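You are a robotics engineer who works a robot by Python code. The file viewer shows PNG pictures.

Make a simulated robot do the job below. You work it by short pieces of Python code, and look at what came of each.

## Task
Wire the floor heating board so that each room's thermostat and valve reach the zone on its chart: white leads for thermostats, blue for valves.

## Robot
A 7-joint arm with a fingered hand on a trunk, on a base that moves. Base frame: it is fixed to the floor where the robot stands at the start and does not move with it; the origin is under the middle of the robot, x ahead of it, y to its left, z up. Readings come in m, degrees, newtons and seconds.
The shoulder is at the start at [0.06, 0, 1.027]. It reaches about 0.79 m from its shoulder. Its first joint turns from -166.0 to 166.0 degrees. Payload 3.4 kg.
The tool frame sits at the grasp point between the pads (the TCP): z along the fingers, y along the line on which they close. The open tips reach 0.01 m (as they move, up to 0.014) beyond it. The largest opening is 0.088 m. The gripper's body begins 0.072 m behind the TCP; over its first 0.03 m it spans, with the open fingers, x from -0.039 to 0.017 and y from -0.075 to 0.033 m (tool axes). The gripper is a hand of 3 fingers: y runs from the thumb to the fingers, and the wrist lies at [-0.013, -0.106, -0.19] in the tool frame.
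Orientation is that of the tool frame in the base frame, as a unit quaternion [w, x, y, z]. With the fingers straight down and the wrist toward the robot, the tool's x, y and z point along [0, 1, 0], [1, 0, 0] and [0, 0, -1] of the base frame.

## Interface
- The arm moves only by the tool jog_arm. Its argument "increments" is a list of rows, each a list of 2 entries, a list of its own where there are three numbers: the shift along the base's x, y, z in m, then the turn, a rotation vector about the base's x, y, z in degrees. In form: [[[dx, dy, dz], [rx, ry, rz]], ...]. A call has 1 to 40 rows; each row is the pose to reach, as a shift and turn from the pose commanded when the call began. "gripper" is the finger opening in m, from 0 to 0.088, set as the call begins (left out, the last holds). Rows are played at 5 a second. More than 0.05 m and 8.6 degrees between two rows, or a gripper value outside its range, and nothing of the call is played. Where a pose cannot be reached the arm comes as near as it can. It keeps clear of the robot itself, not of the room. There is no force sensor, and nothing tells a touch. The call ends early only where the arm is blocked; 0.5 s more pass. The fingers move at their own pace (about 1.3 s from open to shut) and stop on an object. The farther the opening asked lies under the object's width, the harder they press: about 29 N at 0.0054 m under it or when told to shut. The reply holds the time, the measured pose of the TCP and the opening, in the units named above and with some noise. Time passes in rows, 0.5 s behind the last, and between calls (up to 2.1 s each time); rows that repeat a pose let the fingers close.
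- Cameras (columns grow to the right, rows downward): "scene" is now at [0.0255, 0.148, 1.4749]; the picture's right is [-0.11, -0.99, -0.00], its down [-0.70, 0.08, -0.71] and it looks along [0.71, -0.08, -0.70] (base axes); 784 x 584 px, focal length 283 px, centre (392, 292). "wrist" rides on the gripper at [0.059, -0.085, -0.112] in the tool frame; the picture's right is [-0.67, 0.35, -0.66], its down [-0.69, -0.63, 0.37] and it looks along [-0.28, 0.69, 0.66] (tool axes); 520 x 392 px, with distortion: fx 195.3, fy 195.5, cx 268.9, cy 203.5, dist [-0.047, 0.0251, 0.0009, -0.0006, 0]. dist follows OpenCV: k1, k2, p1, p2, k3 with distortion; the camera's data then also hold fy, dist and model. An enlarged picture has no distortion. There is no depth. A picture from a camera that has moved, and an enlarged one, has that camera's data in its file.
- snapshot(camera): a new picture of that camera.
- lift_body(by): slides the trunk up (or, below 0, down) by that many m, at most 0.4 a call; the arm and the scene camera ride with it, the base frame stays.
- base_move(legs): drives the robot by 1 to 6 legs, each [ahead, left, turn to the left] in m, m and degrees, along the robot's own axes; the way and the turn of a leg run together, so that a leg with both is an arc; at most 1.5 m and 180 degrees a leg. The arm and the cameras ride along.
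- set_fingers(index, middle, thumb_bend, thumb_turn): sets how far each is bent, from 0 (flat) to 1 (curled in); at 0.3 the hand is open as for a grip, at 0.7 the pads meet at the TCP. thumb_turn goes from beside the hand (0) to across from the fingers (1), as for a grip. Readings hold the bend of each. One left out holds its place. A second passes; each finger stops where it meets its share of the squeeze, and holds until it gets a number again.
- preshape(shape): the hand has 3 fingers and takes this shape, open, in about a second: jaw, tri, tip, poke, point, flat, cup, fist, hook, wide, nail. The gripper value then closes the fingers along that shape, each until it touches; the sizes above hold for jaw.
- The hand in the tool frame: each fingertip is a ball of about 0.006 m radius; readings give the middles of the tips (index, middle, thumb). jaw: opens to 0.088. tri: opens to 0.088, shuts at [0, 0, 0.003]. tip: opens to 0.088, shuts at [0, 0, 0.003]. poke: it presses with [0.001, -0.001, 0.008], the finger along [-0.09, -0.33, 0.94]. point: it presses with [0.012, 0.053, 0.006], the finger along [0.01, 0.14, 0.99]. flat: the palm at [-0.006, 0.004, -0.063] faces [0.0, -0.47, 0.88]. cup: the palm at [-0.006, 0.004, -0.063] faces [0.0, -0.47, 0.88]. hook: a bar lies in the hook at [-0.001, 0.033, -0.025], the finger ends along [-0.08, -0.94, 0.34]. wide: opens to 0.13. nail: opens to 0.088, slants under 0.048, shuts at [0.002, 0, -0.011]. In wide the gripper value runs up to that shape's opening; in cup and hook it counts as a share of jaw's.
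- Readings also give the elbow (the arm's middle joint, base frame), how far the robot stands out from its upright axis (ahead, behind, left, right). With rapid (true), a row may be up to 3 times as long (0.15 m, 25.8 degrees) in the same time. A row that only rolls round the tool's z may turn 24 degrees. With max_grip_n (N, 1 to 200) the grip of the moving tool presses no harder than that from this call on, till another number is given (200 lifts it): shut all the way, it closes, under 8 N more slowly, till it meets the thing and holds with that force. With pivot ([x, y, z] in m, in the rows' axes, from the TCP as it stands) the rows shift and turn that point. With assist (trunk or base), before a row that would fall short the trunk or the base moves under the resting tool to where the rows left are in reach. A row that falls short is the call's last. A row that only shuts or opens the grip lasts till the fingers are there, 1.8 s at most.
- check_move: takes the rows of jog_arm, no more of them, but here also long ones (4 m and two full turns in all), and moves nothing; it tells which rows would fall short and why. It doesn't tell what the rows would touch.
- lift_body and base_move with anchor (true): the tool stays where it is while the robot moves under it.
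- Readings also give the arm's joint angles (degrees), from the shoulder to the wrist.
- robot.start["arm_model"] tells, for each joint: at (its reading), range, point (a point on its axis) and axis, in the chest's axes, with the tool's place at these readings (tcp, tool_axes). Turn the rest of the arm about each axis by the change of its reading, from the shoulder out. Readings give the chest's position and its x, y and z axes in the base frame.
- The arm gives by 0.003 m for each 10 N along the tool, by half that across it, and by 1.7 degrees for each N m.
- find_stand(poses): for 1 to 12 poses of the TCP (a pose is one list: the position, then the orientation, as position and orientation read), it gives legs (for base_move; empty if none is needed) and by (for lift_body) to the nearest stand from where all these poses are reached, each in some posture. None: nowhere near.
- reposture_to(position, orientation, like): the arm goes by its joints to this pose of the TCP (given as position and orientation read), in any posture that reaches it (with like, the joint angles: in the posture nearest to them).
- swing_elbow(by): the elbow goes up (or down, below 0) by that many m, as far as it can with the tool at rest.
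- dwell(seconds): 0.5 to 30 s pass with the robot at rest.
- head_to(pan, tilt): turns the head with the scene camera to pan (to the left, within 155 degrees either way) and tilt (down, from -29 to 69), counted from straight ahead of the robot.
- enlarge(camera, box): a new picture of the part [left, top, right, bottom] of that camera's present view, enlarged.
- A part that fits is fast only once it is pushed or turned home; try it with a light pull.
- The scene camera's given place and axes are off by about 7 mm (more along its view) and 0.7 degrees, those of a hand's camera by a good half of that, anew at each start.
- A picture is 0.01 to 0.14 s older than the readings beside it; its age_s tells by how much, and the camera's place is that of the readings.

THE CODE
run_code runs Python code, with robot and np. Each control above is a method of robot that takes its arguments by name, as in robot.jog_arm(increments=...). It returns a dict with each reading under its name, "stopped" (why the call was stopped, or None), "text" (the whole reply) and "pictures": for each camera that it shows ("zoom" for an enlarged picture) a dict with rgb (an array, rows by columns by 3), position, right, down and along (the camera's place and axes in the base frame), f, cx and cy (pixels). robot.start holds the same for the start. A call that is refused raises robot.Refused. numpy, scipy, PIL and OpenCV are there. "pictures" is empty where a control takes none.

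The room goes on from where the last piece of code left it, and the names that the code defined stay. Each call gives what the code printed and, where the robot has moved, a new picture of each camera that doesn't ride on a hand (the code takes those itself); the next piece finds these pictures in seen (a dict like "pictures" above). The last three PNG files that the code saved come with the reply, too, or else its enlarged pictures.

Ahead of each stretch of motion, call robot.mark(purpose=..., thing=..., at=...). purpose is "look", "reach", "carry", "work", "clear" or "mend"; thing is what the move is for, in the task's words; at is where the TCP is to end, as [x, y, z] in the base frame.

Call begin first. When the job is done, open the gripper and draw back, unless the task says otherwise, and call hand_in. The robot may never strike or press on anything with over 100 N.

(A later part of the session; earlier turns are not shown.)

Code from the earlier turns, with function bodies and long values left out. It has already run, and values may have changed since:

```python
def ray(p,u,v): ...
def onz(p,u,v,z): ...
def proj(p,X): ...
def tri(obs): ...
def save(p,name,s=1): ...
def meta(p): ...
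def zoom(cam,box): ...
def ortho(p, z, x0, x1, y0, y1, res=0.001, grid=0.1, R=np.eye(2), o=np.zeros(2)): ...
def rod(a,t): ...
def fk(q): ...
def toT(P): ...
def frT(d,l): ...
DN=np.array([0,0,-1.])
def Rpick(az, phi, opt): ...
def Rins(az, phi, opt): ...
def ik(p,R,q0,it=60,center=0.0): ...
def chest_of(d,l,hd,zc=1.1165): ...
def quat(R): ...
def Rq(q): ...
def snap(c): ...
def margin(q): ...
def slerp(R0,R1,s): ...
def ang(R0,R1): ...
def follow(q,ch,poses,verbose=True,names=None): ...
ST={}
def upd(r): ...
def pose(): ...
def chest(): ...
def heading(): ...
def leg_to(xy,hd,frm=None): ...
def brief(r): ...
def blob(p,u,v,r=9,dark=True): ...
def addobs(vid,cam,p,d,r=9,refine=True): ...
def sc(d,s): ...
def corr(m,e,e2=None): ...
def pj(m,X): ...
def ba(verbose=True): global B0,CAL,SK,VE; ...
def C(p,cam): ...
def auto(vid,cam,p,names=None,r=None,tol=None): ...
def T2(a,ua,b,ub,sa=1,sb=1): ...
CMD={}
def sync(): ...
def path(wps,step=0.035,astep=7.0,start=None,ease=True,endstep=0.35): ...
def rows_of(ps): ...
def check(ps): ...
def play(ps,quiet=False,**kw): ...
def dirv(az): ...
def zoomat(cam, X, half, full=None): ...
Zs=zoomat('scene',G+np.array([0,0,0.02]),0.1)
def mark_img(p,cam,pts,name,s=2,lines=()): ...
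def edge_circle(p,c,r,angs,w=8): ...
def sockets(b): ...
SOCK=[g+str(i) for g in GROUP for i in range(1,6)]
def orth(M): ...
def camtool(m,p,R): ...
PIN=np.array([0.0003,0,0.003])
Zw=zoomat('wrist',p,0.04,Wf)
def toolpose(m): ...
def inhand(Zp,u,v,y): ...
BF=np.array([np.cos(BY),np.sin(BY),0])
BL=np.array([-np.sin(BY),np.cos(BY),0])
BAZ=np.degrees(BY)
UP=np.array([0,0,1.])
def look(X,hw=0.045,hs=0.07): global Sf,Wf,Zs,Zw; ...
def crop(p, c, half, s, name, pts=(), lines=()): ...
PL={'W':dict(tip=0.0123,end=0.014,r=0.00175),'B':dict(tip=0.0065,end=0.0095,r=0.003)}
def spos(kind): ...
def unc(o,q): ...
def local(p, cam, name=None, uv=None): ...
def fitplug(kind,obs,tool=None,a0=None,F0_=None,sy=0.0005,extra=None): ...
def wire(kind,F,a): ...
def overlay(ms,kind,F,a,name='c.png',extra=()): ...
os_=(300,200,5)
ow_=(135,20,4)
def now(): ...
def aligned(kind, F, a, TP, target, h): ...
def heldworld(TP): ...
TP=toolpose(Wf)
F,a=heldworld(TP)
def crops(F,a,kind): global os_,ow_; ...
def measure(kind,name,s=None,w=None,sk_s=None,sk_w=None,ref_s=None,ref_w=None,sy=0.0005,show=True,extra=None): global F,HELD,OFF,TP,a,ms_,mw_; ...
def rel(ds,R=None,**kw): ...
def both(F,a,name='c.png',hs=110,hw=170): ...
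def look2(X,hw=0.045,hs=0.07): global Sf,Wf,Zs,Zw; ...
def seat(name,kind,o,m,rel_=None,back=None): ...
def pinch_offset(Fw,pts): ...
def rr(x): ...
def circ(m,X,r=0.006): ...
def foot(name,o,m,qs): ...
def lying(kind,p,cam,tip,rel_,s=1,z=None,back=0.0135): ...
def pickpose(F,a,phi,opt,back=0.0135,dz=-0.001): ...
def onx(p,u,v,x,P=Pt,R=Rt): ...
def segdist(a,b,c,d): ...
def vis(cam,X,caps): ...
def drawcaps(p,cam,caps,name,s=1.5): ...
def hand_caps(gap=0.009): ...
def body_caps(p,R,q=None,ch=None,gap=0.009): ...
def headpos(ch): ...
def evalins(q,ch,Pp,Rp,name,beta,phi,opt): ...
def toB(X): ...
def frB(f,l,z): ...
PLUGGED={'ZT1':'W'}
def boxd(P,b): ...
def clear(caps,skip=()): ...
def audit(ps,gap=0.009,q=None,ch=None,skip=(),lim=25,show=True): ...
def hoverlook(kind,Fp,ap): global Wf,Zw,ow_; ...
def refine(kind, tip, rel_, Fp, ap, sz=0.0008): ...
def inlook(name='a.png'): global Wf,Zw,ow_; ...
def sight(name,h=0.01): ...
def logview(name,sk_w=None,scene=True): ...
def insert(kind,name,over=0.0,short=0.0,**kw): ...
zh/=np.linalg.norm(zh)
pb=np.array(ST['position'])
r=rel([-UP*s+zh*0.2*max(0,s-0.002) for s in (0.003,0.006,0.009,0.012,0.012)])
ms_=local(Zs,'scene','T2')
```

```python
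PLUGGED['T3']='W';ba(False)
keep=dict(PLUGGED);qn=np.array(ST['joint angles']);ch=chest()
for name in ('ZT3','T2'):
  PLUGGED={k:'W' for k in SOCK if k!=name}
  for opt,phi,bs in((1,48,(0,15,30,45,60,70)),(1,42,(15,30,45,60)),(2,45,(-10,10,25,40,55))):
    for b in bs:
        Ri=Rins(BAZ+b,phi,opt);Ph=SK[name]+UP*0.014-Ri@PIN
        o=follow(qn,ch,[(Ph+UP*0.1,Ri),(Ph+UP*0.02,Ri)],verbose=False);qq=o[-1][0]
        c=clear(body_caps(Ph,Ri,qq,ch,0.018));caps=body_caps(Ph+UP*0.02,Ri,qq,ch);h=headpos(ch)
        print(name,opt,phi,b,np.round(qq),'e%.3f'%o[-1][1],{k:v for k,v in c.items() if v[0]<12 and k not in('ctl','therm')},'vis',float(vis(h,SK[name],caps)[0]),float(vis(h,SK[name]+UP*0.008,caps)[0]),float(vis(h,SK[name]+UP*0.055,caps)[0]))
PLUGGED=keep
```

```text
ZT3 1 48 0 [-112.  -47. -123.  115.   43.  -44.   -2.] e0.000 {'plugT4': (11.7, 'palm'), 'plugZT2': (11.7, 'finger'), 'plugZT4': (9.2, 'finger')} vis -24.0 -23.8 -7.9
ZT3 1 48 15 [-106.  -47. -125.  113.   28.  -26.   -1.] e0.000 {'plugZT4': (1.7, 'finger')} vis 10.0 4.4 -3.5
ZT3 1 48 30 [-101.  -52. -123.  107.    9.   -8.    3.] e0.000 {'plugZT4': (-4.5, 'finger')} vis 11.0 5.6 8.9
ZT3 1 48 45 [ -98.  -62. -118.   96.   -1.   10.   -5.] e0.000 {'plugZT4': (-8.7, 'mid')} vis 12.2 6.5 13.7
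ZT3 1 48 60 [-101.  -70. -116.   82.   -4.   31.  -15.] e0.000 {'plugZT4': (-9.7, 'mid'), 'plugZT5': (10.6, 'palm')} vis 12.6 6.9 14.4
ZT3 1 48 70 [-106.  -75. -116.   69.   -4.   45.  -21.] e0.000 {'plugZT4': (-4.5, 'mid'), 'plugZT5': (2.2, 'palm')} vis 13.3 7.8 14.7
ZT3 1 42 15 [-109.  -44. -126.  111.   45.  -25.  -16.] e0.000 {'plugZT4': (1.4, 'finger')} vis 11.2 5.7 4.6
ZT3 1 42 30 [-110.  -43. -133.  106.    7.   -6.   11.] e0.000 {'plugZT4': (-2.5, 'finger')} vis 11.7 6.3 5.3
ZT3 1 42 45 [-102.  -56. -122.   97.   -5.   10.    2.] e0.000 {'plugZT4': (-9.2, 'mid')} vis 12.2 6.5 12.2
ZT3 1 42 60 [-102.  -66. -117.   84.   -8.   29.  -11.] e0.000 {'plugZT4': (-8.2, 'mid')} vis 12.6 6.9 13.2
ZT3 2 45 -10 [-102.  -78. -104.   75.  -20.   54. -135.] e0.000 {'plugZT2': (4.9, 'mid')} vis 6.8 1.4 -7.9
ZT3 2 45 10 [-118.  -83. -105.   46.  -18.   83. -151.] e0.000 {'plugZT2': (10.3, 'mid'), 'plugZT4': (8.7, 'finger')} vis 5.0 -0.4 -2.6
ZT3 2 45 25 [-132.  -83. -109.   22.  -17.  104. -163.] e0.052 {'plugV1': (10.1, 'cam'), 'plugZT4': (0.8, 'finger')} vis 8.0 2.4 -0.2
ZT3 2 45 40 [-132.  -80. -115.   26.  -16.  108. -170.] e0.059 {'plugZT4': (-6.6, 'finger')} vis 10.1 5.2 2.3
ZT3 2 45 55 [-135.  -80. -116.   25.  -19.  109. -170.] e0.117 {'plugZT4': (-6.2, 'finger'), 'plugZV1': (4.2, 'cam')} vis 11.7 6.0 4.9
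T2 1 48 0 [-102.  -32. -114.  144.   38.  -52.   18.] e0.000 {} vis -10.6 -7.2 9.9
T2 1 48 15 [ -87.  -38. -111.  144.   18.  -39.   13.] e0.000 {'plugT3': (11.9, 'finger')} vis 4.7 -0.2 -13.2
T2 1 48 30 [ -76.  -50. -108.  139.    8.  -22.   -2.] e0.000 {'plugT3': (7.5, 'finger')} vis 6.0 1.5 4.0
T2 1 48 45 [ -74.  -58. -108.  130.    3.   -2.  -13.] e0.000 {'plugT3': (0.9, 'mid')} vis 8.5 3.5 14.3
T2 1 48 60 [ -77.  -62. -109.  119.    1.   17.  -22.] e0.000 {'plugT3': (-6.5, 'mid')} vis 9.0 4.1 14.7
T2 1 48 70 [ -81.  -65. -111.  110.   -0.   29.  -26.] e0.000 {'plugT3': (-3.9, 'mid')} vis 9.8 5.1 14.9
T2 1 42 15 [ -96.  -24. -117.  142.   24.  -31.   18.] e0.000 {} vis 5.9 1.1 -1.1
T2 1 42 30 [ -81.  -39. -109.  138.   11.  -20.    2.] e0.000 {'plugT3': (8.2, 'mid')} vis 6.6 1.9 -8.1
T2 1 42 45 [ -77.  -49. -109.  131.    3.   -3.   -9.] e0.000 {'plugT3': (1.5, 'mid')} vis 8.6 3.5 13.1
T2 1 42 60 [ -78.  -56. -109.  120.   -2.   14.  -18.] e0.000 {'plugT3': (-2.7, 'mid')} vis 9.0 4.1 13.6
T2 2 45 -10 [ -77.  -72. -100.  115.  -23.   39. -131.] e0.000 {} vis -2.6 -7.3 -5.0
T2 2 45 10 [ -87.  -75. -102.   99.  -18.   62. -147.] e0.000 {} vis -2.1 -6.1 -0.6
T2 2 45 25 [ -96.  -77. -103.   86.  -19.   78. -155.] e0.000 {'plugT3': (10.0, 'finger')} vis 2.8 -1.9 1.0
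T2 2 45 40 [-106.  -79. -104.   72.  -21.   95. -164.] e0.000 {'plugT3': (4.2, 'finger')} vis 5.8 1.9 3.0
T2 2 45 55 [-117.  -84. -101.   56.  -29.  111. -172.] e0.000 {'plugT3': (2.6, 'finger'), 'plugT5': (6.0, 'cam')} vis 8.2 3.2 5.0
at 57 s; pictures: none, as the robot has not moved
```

```python
# analytic-ish IK over the elbow's swivel: all solutions for a pose in the chest frame
SH=np.array([0.061,0.0003,0.0003]);WT=np.array([-0.0127,-0.1059,-0.1898])
_,R_0,P_0,A_0=fk(np.zeros(7))
def Ry(t): c,s=np.cos(t),np.sin(t);return np.array([[c,0,s],[0,1,0],[-s,0,c]])
def Rz(t): c,s=np.cos(t),np.sin(t);return np.array([[c,-s,0],[s,c,0],[0,0,1]])
E0=P_0[3]-SH;FW=P_0[5]-P_0[3];q4s=np.radians(np.linspace(16,147,400));Ls=np.array([np.linalg.norm(E0+Ry(t)@FW) for t in q4s])
def zyz(M,sg):
    b=sg*np.arccos(np.clip(M[2,2],-1,1));return np.arctan2(sg*M[1,2],sg*M[0,2]),b,np.arctan2(sg*M[2,1],-sg*M[2,0])
def allik(p,R,psis=np.arange(-110,111,10)):
    w=p+R@WT-SH;L=np.linalg.norm(w);out=[]
    if L>Ls[0] or L<Ls[-1]: return out
    q4=np.interp(-L,-Ls,q4s);v=E0+Ry(q4)@FW
    R1=Rz(np.arctan2(w[1],w[0]))@Ry(np.arctan2(np.hypot(w[0],w[1]),w[2])-np.arctan2(v[0],v[2]))
    for psi in psis:
        Rs=rod(w/L,np.radians(psi))@R1;M=(Rs@Ry(q4)).T@R@R_0.T
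        for s1 in(1,-1):
            a1,a2,a3=zyz(Rs,s1)
            for s2 in(1,-1):
                q=np.degrees([-a1,a2,a3,q4,*zyz(M,s2)]);out.append((psi,q))
    return out
o,Cc=chest();p,R=pose();sol=allik(Cc.T@(p-o),Cc.T@R);qq=min(sol,key=lambda s:np.abs(s[1]-qn).sum());print(qq,qn)
print('best joint margin; rows r, columns pin azimuth relative to the shoulder-plug direction')
azs=list(range(-180,180,30));print('     ',azs)
for r_ in (0.25,0.3,0.35,0.4,0.45,0.5,0.55,0.6,0.65,0.7):
    row=[]
    for az in azs:
        sol=allik(SH+[r_,0,0.888-1.106],Rpick(az,47,1),np.arange(-70,71,10));row.append(int(max([margin(q).min() for _,q in sol if q[1]>0]+[-99])))
    print(r_,row)
```

```text
(np.int64(60), array([ -84.7002,  -71.3357, -114.9419,   96.0447,   -1.0551,   38.1841,  -30.4745])) [ -84.1  -73.6 -112.9   95.5   -5.8   38.5  -27.1]
best joint margin; rows r, columns pin azimuth relative to the shoulder-plug direction
      [-180, -150, -120, -90, -60, -30, 0, 30, 60, 90, 120, 150]
0.25 [38, 26, 10, -99, -99, -99, -99, 6, 22, 32, 26, 27]
0.3 [32, 37, 19, 1, -99, -99, -99, 15, 33, 27, 19, 20]
0.35 [25, 48, 30, 10, -99, -99, 6, 25, 30, 21, 10, 11]
0.4 [15, 42, 42, 21, 6, 4, 17, 37, 26, 14, -2, -2]
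0.45 [-99, 34, 56, 33, 17, 16, 28, 44, 24, -3, -99, -99]
0.5 [-99, -99, 55, 46, 29, 28, 41, 43, 17, -99, -99, -99]
0.55 [-99, -99, 46, 60, 43, 41, 55, 41, -99, -99, -99, -99]
0.6 [-99, -99, -99, 57, 57, 55, 60, 19, -99, -99, -99, -99]
0.65 [-99, -99, -99, 36, 58, 60, 48, -99, -99, -99, -99, -99]
0.7 [-99, -99, -99, -99, 42, 46, -99, -99, -99, -99, -99, -99]
at 57 s; pictures: none, as the robot has not moved
```

```python
ZK=zoom('scene',[345,315,445,390]);save(ZK,'a.png',1.5)
```

```text
at 57 s; pictures: a.png
```

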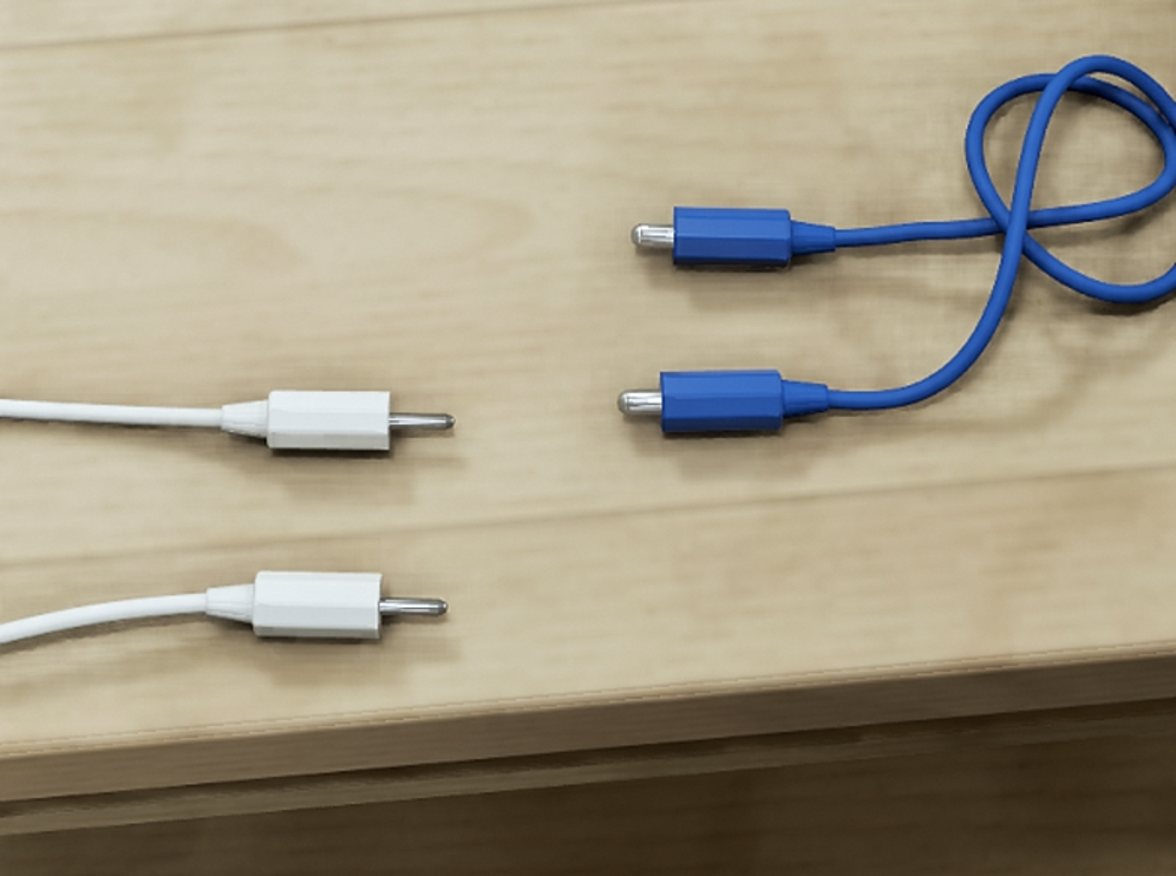

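```python
Fp,ap,az=lying('W',ZK,'scene',(438,607),(206,602),1.5)
Pp,Rp=pickpose(Fp,ap,47,1);hov=Pp+UP*0.03
def release_rows(back=0.035,over=0.006):
    p0,R0=CMD['p'].copy(),CMD['R'].copy();z=R0[:,2];zh=z*[1,1,0]/np.hypot(z[0],z[1]);b=p0+UP*over-zh*0.2*over
    return [(p0+(b-p0)*0.6,R0),(b,R0),(b-z*0.004,R0),(b-z*0.016,R0)],(b-z*back,R0)
pre,bk=release_rows()
ps=pre+path([bk,(frB(-0.22,-0.06,1.02),slerp(bk[1],Rp,0.3)),(np.array([0.38,0.13,0.99]),slerp(bk[1],Rp,0.85)),(hov,Rp)],step=0.04,astep=7.5,start=pre[-1])
Q=audit(ps+[(Pp,Rp)],0.024);print(check(ps));print(np.round(Q[::3]))
```

```text
len 0.0481 (model 0.0483) az -80.6 face [0.3453 0.1544 0.886 ] table [ 0.0176 -0.3998]
rows 23 end q [ 61. -59. 121. 120.  -1.  48.  57.] err 0.1126 margin 0 max dq 22 min|q6| 21 {'therm': (4.0, 'tip', 0), 'table': (-1.2, 'tip', 22), 'plugT3': (3.5, 'tip', 2)}
would fall short: row 12, 13, 14, 15, 16, 17, 18, 19, 20, 21, 22 (row 12: joint 4 at its end (1 is at the shoulder); short by 0.008 m and 1.0 degrees; another posture of the arm reaches the last pose; with assist the robot looks for a place from which the rows are in reach)
fingertips at the last pose, as now bent (base frame): [[0.354, 0.169, 0.914], [0.337, 0.197, 0.958], [0.334, 0.168, 0.915]]
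[[ -85.  -72. -115.   96.   -3.   38.  -29.]
 [ -85.  -69. -116.   94.    2.   41.  -32.]
 [ -74.  -53. -110.  105.    1.   41.  -31.]
 [ -38.  -35.  -83.  130.   -1.   33.  -36.]
 [   2.  -34.  -21.  147.   -8.   21.  -10.]
 [  20.  -36.   40.  147.  -11.   26.   31.]
 [  46.  -37.   94.  133.  -15.   45.   55.]
 [  59.  -54.  117.  121.   -5.   51.   57.]]
at 57 s; pictures: scene
```

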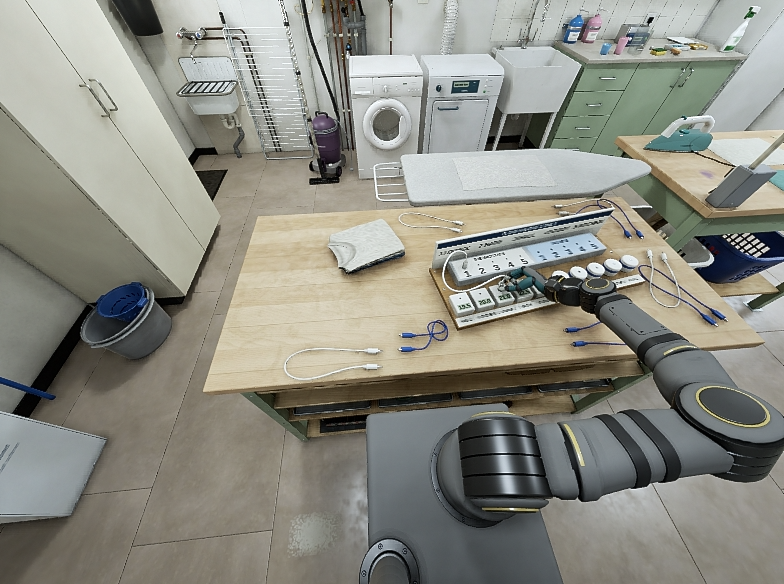

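```python
ps=pre+path([bk,(frB(-0.12,-0.05,1.06),slerp(bk[1],Rp,0.28)),(np.array([0.47,0.15,1.03]),slerp(bk[1],Rp,0.8)),(hov,Rp)],step=0.04,astep=7.5,start=pre[-1])
Q=audit(ps+[(Pp,Rp)],0.024);print(check(ps));print(np.round(Q[::3]))
```

```text
rows 23 end q [-58.  35.   7. 120. -58.  70. 100.] err 0.0000 margin 11 max dq 22 min|q6| 23 {'therm': (4.0, 'tip', 0), 'table': (-1.2, 'tip', 22), 'plugT3': (3.5, 'tip', 2)}
every row is in reach
fingertips at the last pose, as now bent (base frame): [[0.354, 0.169, 0.914], [0.337, 0.197, 0.958], [0.334, 0.168, 0.915]]
[[ -85.  -72. -115.   96.   -3.   38.  -29.]
 [ -85.  -69. -116.   94.    2.   41.  -32.]
 [ -80.  -49. -108.  101.    1.   40.  -25.]
 [ -62.  -23.  -85.  120.   -0.   29.  -17.]
 [ -28.  -11.  -27.  130.  -28.   24.   28.]
 [ -34.    1.   -2.  123.  -53.   47.   67.]
 [ -47.   15.    7.  123.  -58.   66.   85.]
 [ -57.   29.    9.  121.  -56.   72.   96.]]
at 57 s; pictures: scene
```

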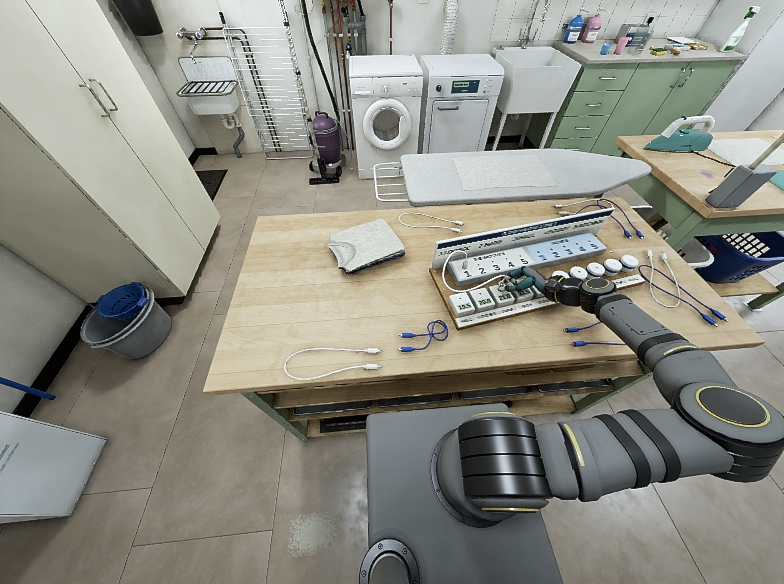

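```python
ps=pre+path([bk,(bk[0]+UP*0.045-0.005*BF,slerp(bk[1],Rp,0.1)),(frB(-0.12,-0.02,1.06),slerp(bk[1],Rp,0.35)),(np.array([0.47,0.15,1.03]),slerp(bk[1],Rp,0.8)),(hov,Rp)],step=0.04,astep=7.5,start=pre[-1])
Q=audit(ps+[(Pp,Rp)],0.024);t=check(ps);print(t);assert 'every row' in t
robot.mark(purpose='clear',thing='white lead, plug in the LOUNGE thermostat',at=list(map(float,ps[6][0])))
r=play(ps[:7],gripper=0.024)
Zchk=zoomat('scene',SK['T3']+UP*0.02,0.07);save(Zchk,'b.png',1.5)
robot.mark(purpose='reach',thing='white lead for the BATH thermostat, first plug',at=list(map(float,Pp)))
r=play(ps[7:]);hoverlook('W',Fp,ap)
```

```text
rows 23 end q [-56.  35.   9. 120. -58.  70. 100.] err 0.0000 margin 11 max dq 21 min|q6| 23 {'therm': (4.0, 'tip', 0), 'table': (-1.2, 'tip', 22), 'plugT3': (3.5, 'tip', 2)}
every row is in reach
fingertips at the last pose, as now bent (base frame): [[0.354, 0.169, 0.914], [0.337, 0.197, 0.958], [0.334, 0.168, 0.915]]
t 59.3 rows 7 stop None pos [ 0.6067 -0.1614  1.0226] err mm [ 1.1 -0.7  1.6] deg 0.5 gap 0.0254 q [-79.6, -54.9, -106.0, 98.6, -7.4, 42.0, -20.5]
t 62.9 rows 15 stop None pos [0.3421 0.1704 0.9172] err mm [-0.7  0.8 -0.2] deg 0.4 gap 0.0254 q [-57.9, 28.9, 7.4, 121.6, -55.5, 71.5, 95.0]
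at 63 s; pictures: scene, b.png, a.png
```

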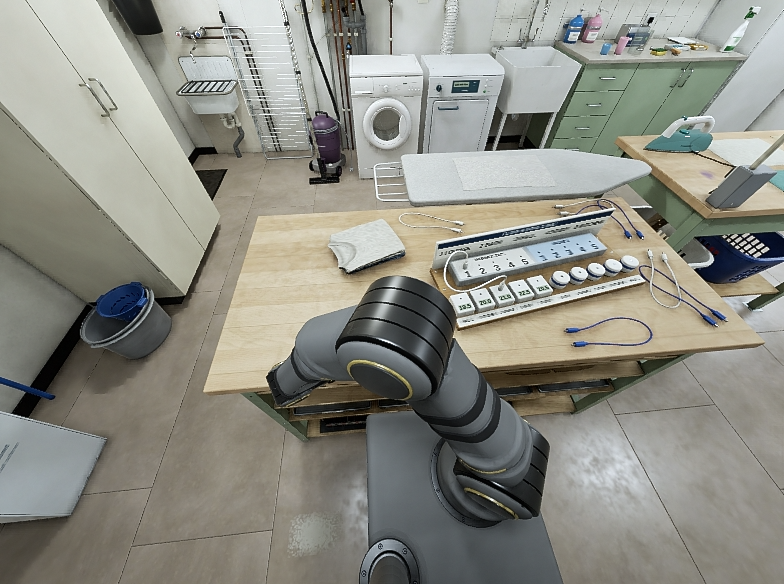

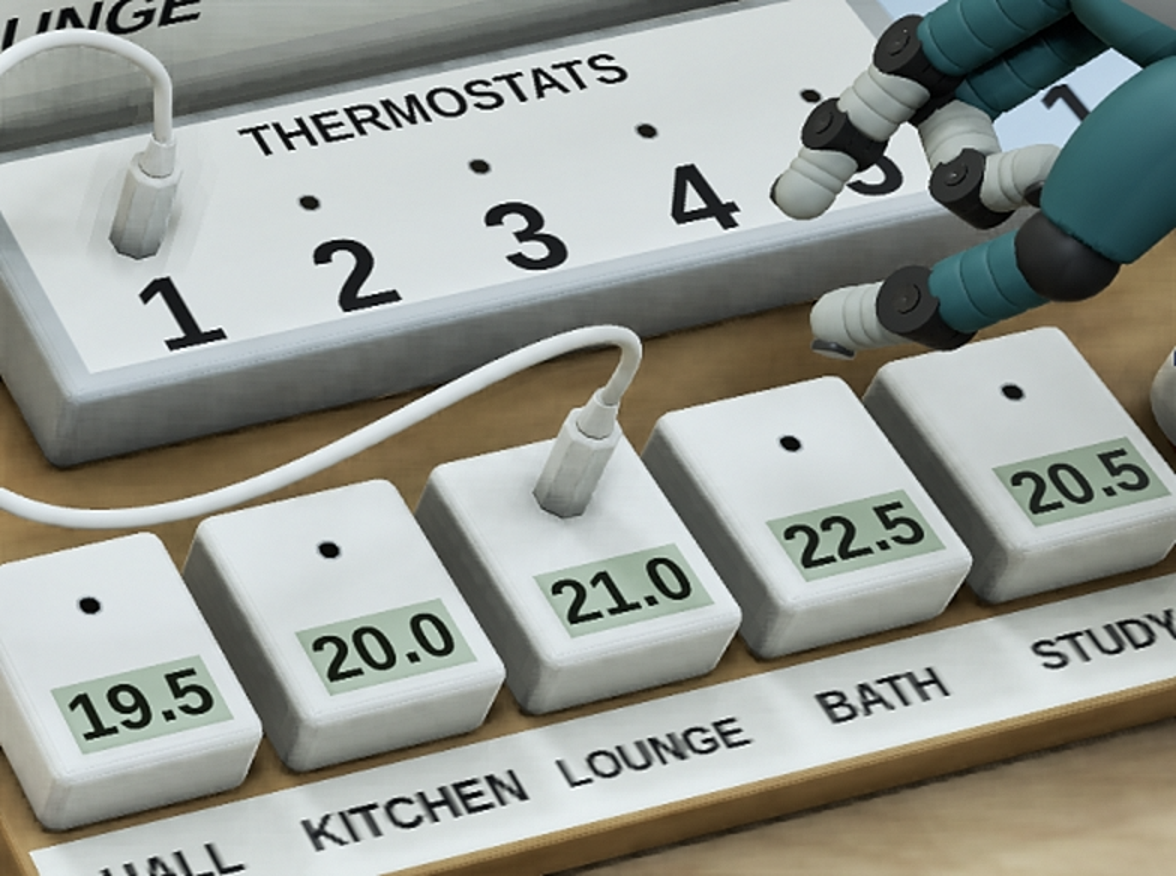

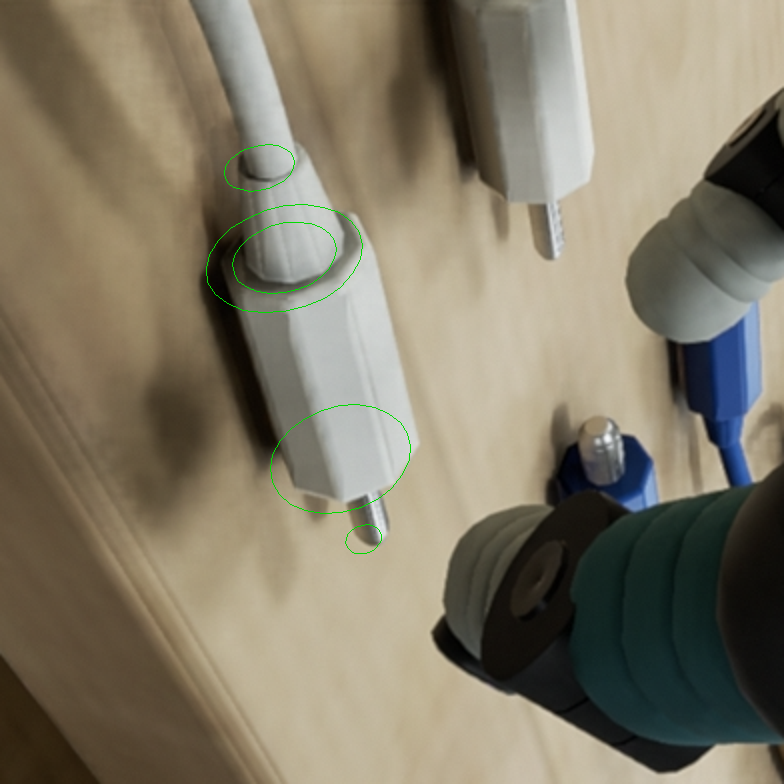

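```python
def grab(F2,a2,phi=47,opt=1,back=0.0145,dy=0.0,dz=-0.0012,force=22):
    Pp,Rp=pickpose(F2,a2,phi,opt,back=back,dz=dz);Pp=Pp+dy*Rp[:,1]
    now();play(path([(Pp+UP*0.014,Rp),(Pp,Rp)],step=0.015,endstep=0.25))
    r=rel([(0,0,0)]*3,gripper=0.0,max_grip_n=force);print(r['fingertips']);inlook()
F2,a2=refine('W',(373,529),(272,161),Fp,ap)
grab(F2,a2)
```

```text
shift mm [1.3883 0.0666 0.2767] daz 0.2 res [ 0.2  0.4 -0.4 -0.3  1.2  0.1  0.3  0.1]
t 64.2 rows 4 stop None pos [0.3432 0.1703 0.8888] err mm [-0.7 -0.3  1.3] deg 0.3 gap 0.0255 q [-58.8, 34.7, 6.6, 120.1, -57.4, 69.7, 99.3]
t 65.5 rows 3 stop None pos [0.3436 0.1716 0.8895] err mm [-0.3  1.   2. ] deg 0.5 gap 0.0067 q [-58.9, 34.7, 6.6, 120.1, -57.6, 69.8, 99.4]
[[0.0003, 0.01, 0.0038], [-0.0084, -0.0029, -0.0404], [0.0001, -0.011, 0.0016]]
at 66 s; pictures: scene, a.png
```

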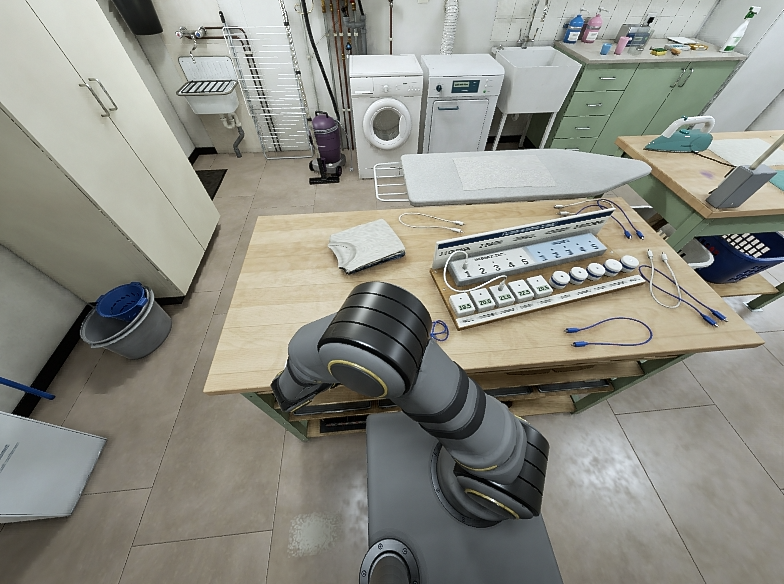

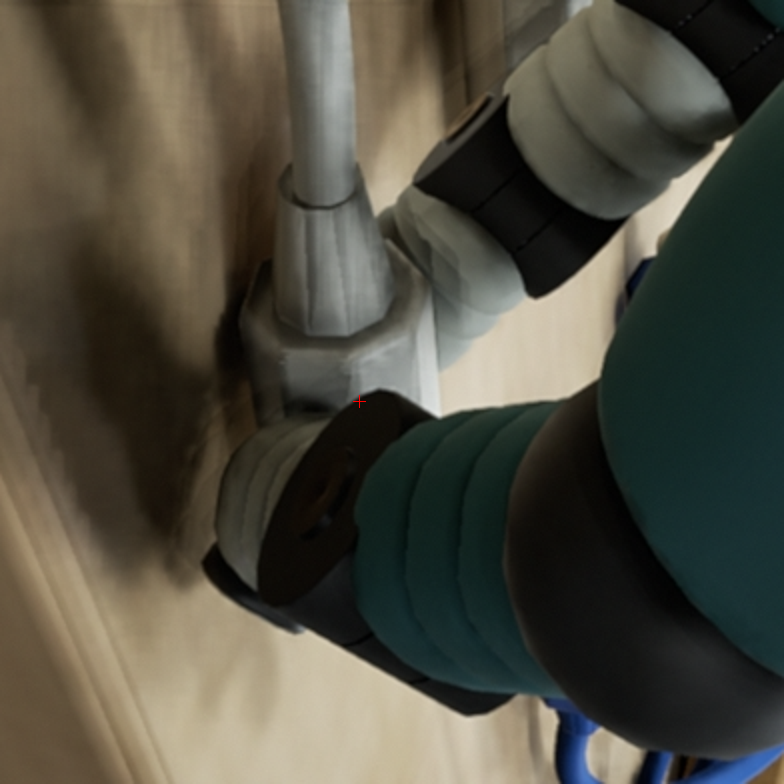

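```python
def inh(rel_,back,y=0.0):
    e1=inhand(Zw,*unc(ow_,rel_),y);e2=inhand(Zw,*unc(ow_,back),y);d=(e2-e1)/np.linalg.norm(e2-e1);print('len %.4f'%np.linalg.norm(e2-e1),'phi %.1f'%np.degrees(np.arccos(d[2])),'off %.4f'%np.cross(PIN-e2,d)[1],'behind back %.4f'%((PIN-e2)@d))
inh((321,183),(335,292))
def hoverpose(name,beta,kind='W',phi=50,h=0.009,opt=1):
    Ri=Rins(BAZ+beta,phi,opt);return SK[name]+UP*(h+PL[kind]['end']+0.015)-Ri@PIN,Ri
def seen_ok(name,Ph,Ri,q,ch=None):
    ch=ch or chest();caps=body_caps(Ph,Ri,q,ch);h=headpos(ch);print('vis',[vis(h,SK[name]+UP*s,caps) for s in(0,0.01,0.058)])
Ph,Ri=hoverpose('ZT2',65)
p0,R0=now()
ps=path([(p0+UP*0.04,R0),(np.array([0.50,0.22,1.04]),slerp(R0,Ri,0.2)),(np.array([0.64,0.12,1.08]),slerp(R0,Ri,0.55)),(Ph+UP*0.075-BF*0.008+BL*0.005,slerp(R0,Ri,0.97)),(Ph,Ri)],step=0.035,astep=7.5)
Q=audit(ps);t=check(ps);print(t);seen_ok('ZT2',Ph,Ri,Q[-1]);print(np.round(Q[::3]))
```

```text
len 0.0100 phi 46.9 off 0.0008 behind back 0.0107
rows 23 end q [ 49.  46.  16.  88.  68.  48. -57.] err 0.0000 margin 25 max dq 19 min|q6| 26 {'sign': (19.3, 'finger', 22), 'table': (19.0, 'tip', 0)}
every row is in reach
fingertips at the last pose, as now bent (base frame): [[0.7, -0.077, 0.966], [0.689, -0.117, 0.989], [0.681, -0.08, 0.966]]
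vis [(np.float64(14.8), 'tip'), (np.float64(7.9), 'tip'), (np.float64(14.4), 'finger')]
[[-59.  31.   6. 121. -56.  71.  97.]
 [-55.  17.   3. 119. -54.  70.  85.]
 [-47.  18.  -3. 106. -53.  62.  71.]
 [-34.  15.  -7. 100. -42.  45.  58.]
 [-10.  14.  -4.  99. -10.  29.  26.]
 [ 24.  15.  10. 101.  39.  29. -25.]
 [ 44.  28.  12.  93.  60.  47. -46.]
 [ 48.  44.  15.  88.  67.  48. -55.]]
at 66 s; pictures: scene
```

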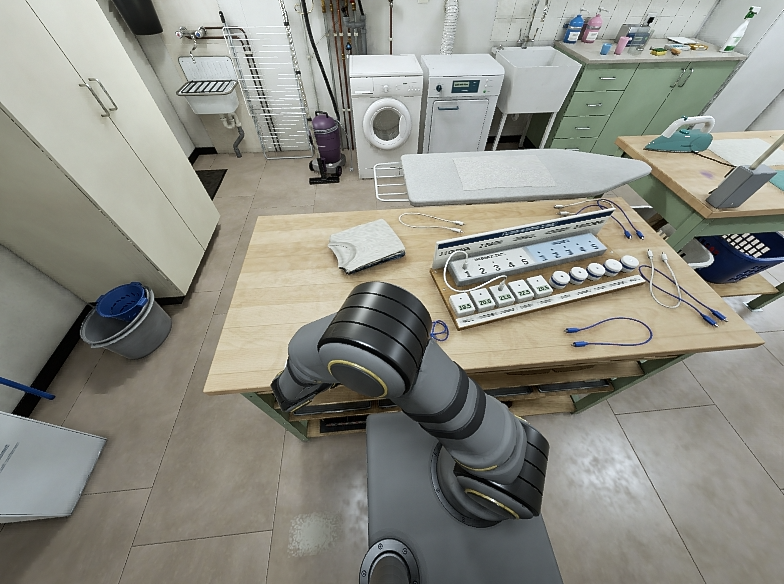

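```python
robot.mark(purpose='carry',thing='white lead, first plug to thermostat socket 2',at=list(map(float,Ph)))
r=play(ps);print(r['fingertips']);sight('ZT2')
```

```text
t 70.7 rows 23 stop None pos [ 0.688  -0.0823  0.9668] err mm [-3.2 -3.4 -1.9] deg 0.5 gap 0.0076 q [51.5, 46.8, 18.7, 87.7, 65.3, 47.2, -56.5]
[[0.0022, 0.0095, 0.0048], [-0.0066, -0.0024, -0.0489], [0.0015, -0.0099, 0.0019]]
at 71 s; pictures: scene, a.png, b.png, c.png
```

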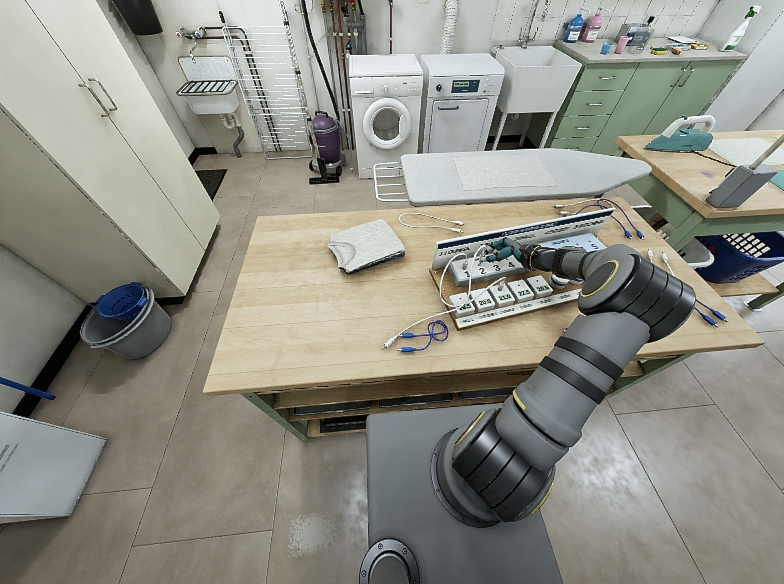

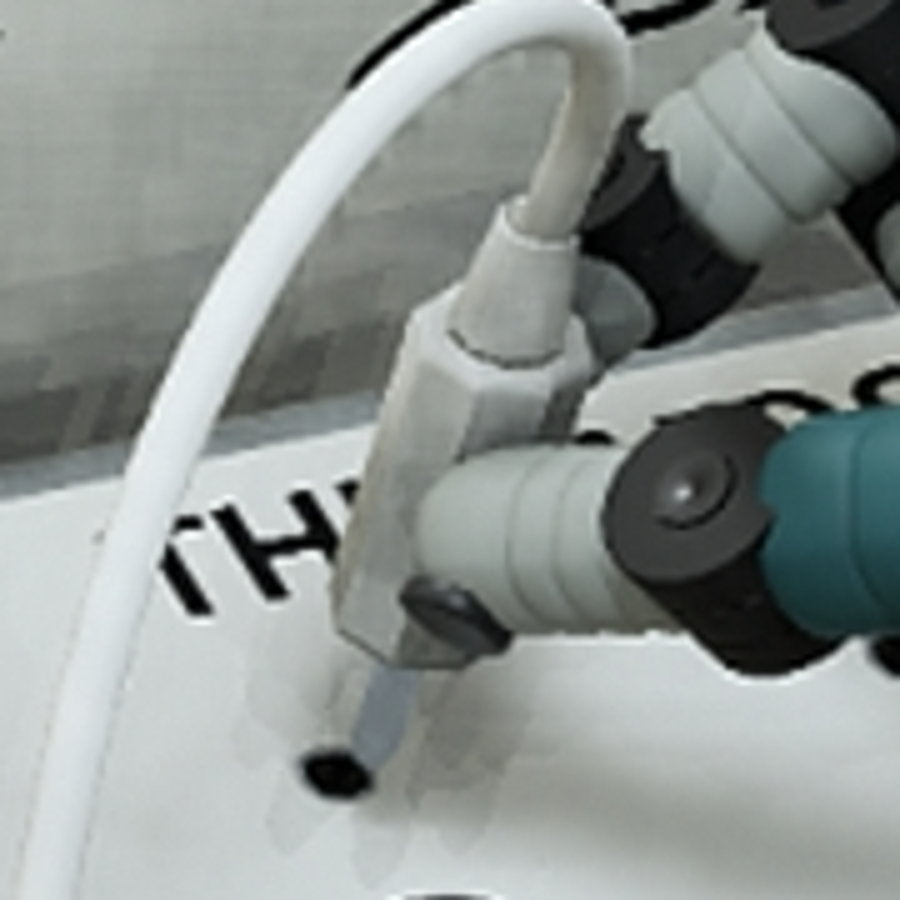

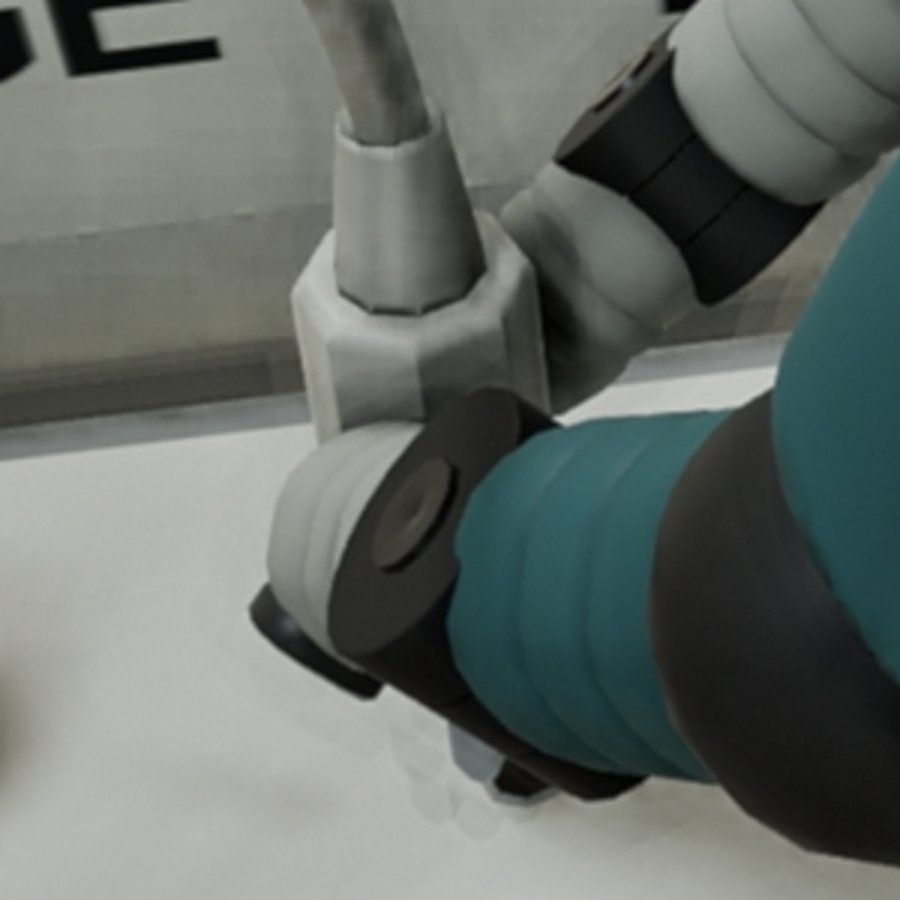

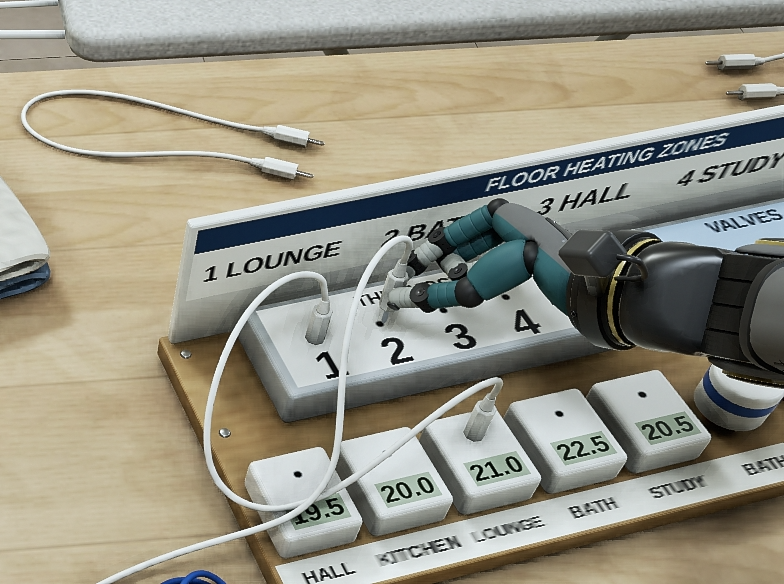

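```python
measure('W','ZT2',s=dict(tip=(380,740),rel=(541,218),back=(507,322)),w=dict(tip=(480,752),rel=(388,124),back=(411,268)),sk_w=(526,770),sy=0.0012)
```

```text
scene socket shift mm [0.0819 0.2744]
wrist socket shift mm [ 0.1543 -1.5685]
res [-1.1  0.6  1.   0.5  0.5  2.3  1.2 -0.2 -0.5 -2.  -0.5 -0.2  0.5  0.6 -1.5] sd mm [0.22 0.11 0.23] deg [0.3 0.3]
face in tool [-0.0092 -0.0011  0.0148] axis in tool [-0.7687 -0.0906  0.6332] phi 50.7 pinch behind face 0.0158
pin end - socket mm [-5.1692 -0.6243  7.2584] axis [-0.0886 -0.0062 -0.996 ]
at 71 s; pictures: c.png
```

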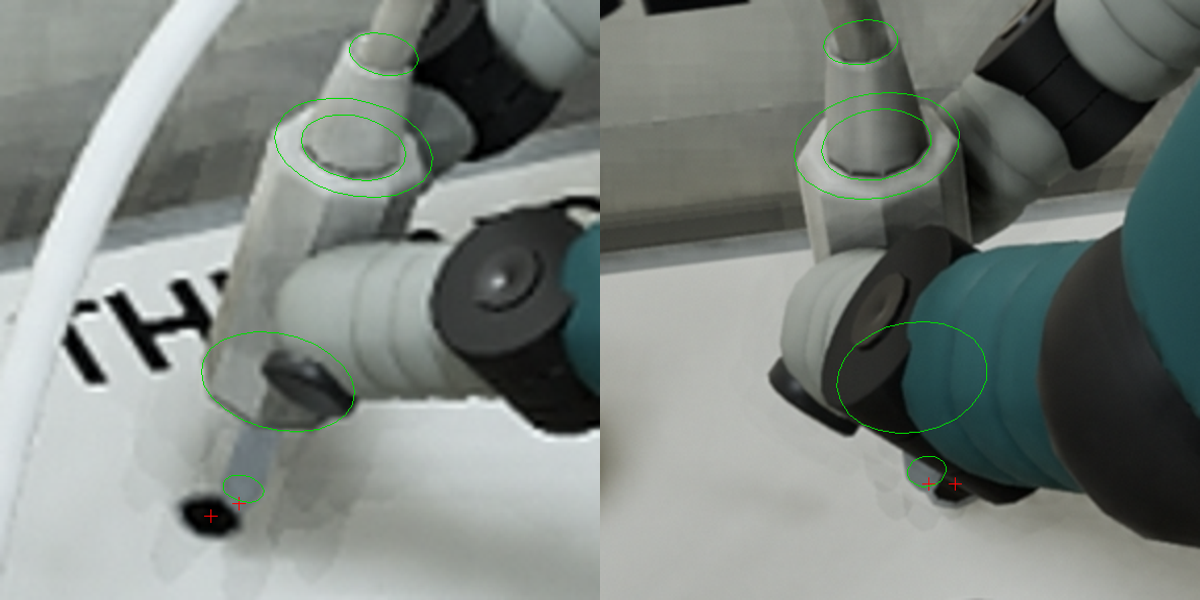

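```python
def align(kind,name,h=0.005):
    Pa,Ra=aligned(kind,F,a,TP,SK[name],h);dR=Ra@TP[1].T
    play(path([(CMD['p']+Pa-TP[0],dR@CMD['R'])],step=0.006,astep=3,ease=False))
    look2(SK[name]+UP*(h+0.015));crops(SK[name]+UP*(h+0.014),DN,kind)
align('W','ZT2',0.006)
```

```text
t 71.6 rows 2 stop None pos [ 0.6929 -0.082   0.9682] err mm [-0.8 -3.5  0.7] deg 0.3 gap 0.0069 q [54.2, 47.8, 21.8, 89.4, 70.0, 45.6, -65.3]
at 72 s; pictures: scene, a.png, b.png
```

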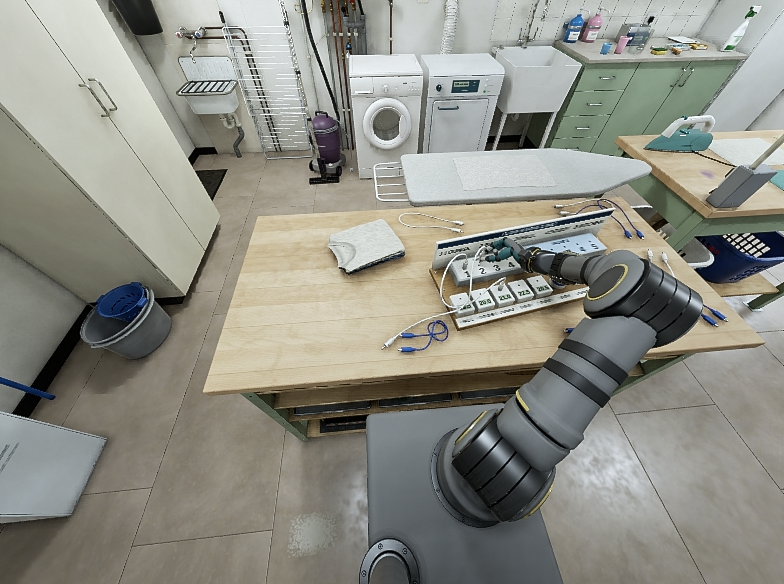

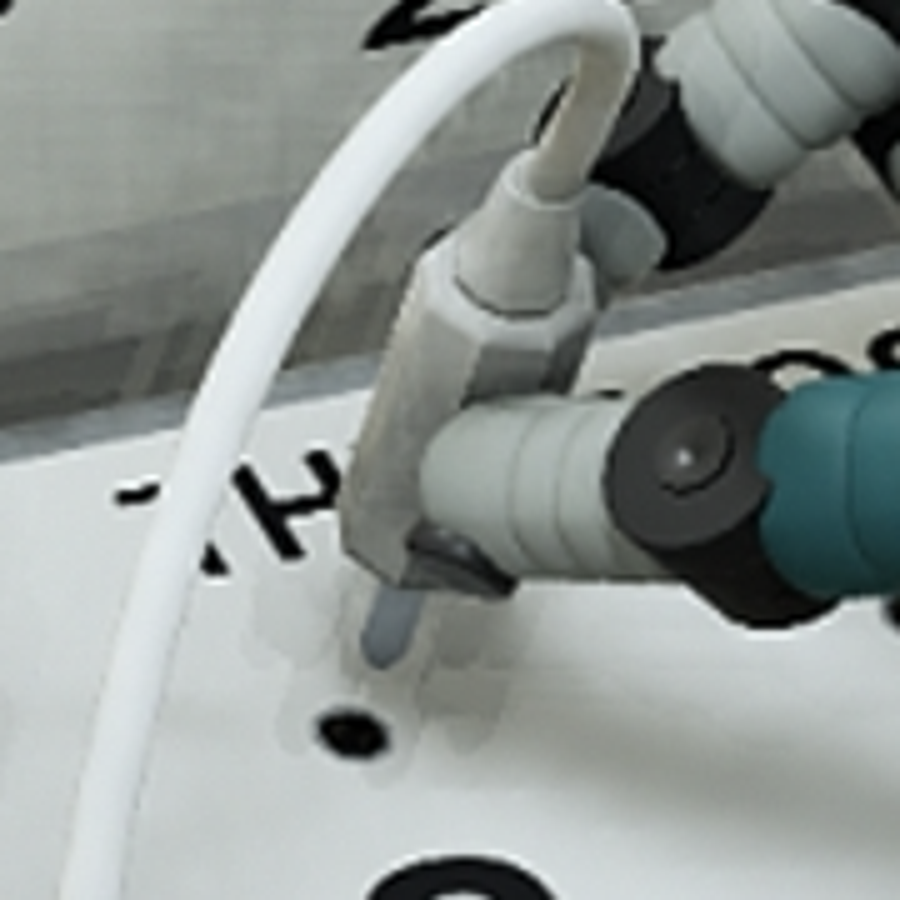

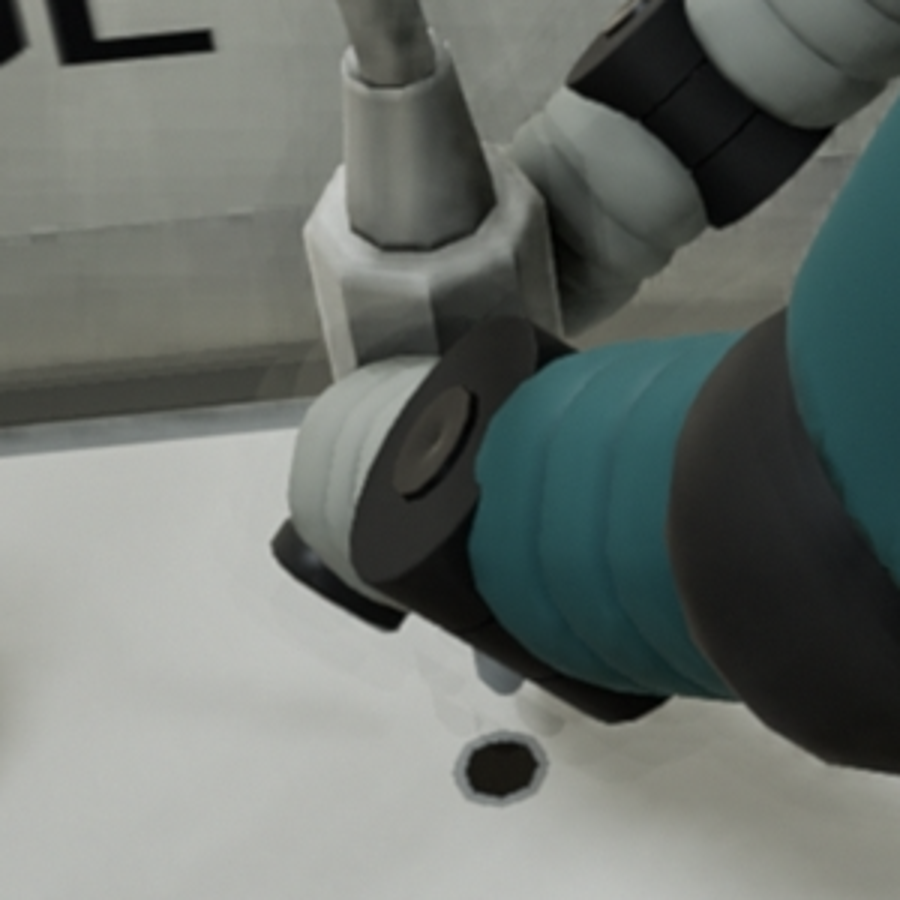

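```python
measure('W','ZT2',s=dict(tip=(384,644),rel=(547,175),back=(514,273)),w=dict(tip=(502,668),rel=(396,63),back=(422,203)),sk_w=(501,768),sy=0.0012,show=False);logview('ZT2',(501,768))
E=F+0.014*a-SK['ZT2'];assert np.hypot(E[0],E[1])<0.003 and -a[2]>0.998
robot.mark(purpose='work',thing='white lead, first plug into thermostat socket 2',at=list(map(float,SK['ZT2']+[0,0,0.016])))
insert('W','ZT2',over=0.009,gripper=0.0,max_grip_n=200)
def seatlook(name,ref):
    global ms_
    look2(SK[name]+UP*0.02);crops(SK[name]+UP*0.006,DN,'W');ms_=local(Zs,'scene',ref)
    t=np.linspace(0,2*np.pi,25);ring=lambda h,r:[pj(ms_,SK[name]+[r*np.cos(x),r*np.sin(x),h]) for x in t]
    crop(Zs,np.array(os_[:2])+90,90,5,'a.png',lines=[ring(0,0.0065),ring(0.0263,0.0043)])
seatlook('ZT2','T4')
```

```text
scene socket shift mm [0.1807 0.2402]
wrist socket shift mm [-0.0102 -0.6654]
res [-0.4  0.6  0.7  0.6  0.   1.2  0.6 -0.4 -0.2 -1.3 -0.3  0.1  1.2  0.7 -1.1] sd mm [0.23 0.11 0.23] deg [0.3 0.3]
face in tool [-0.0099 -0.0004  0.0156] axis in tool [-0.773  -0.0637  0.6311] phi 50.9 pinch behind face 0.0168
pin end - socket mm [ 1.8815 -0.1992  5.8969] axis [ 0.025  -0.0077 -0.9997]
t 73.9 rows 10 stop None pos [ 0.6907 -0.0837  0.9436] err mm [-1.2 -7.4  5. ] deg 0.5 gap 0.0054 q [54.5, 51.7, 22.1, 88.4, 71.2, 44.9, -69.0]
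moved mm [ -2.2  -1.7 -24.6] asked [ -1.7754   2.1764 -28.8969] [[0.0012, 0.0071, 0.003], [-0.0066, -0.0024, -0.0489], [0.0033, -0.0092, 0.0023]]
scene socket shift mm [0.0785 0.1068]
at 74 s; pictures: scene, b.png, a.png
```

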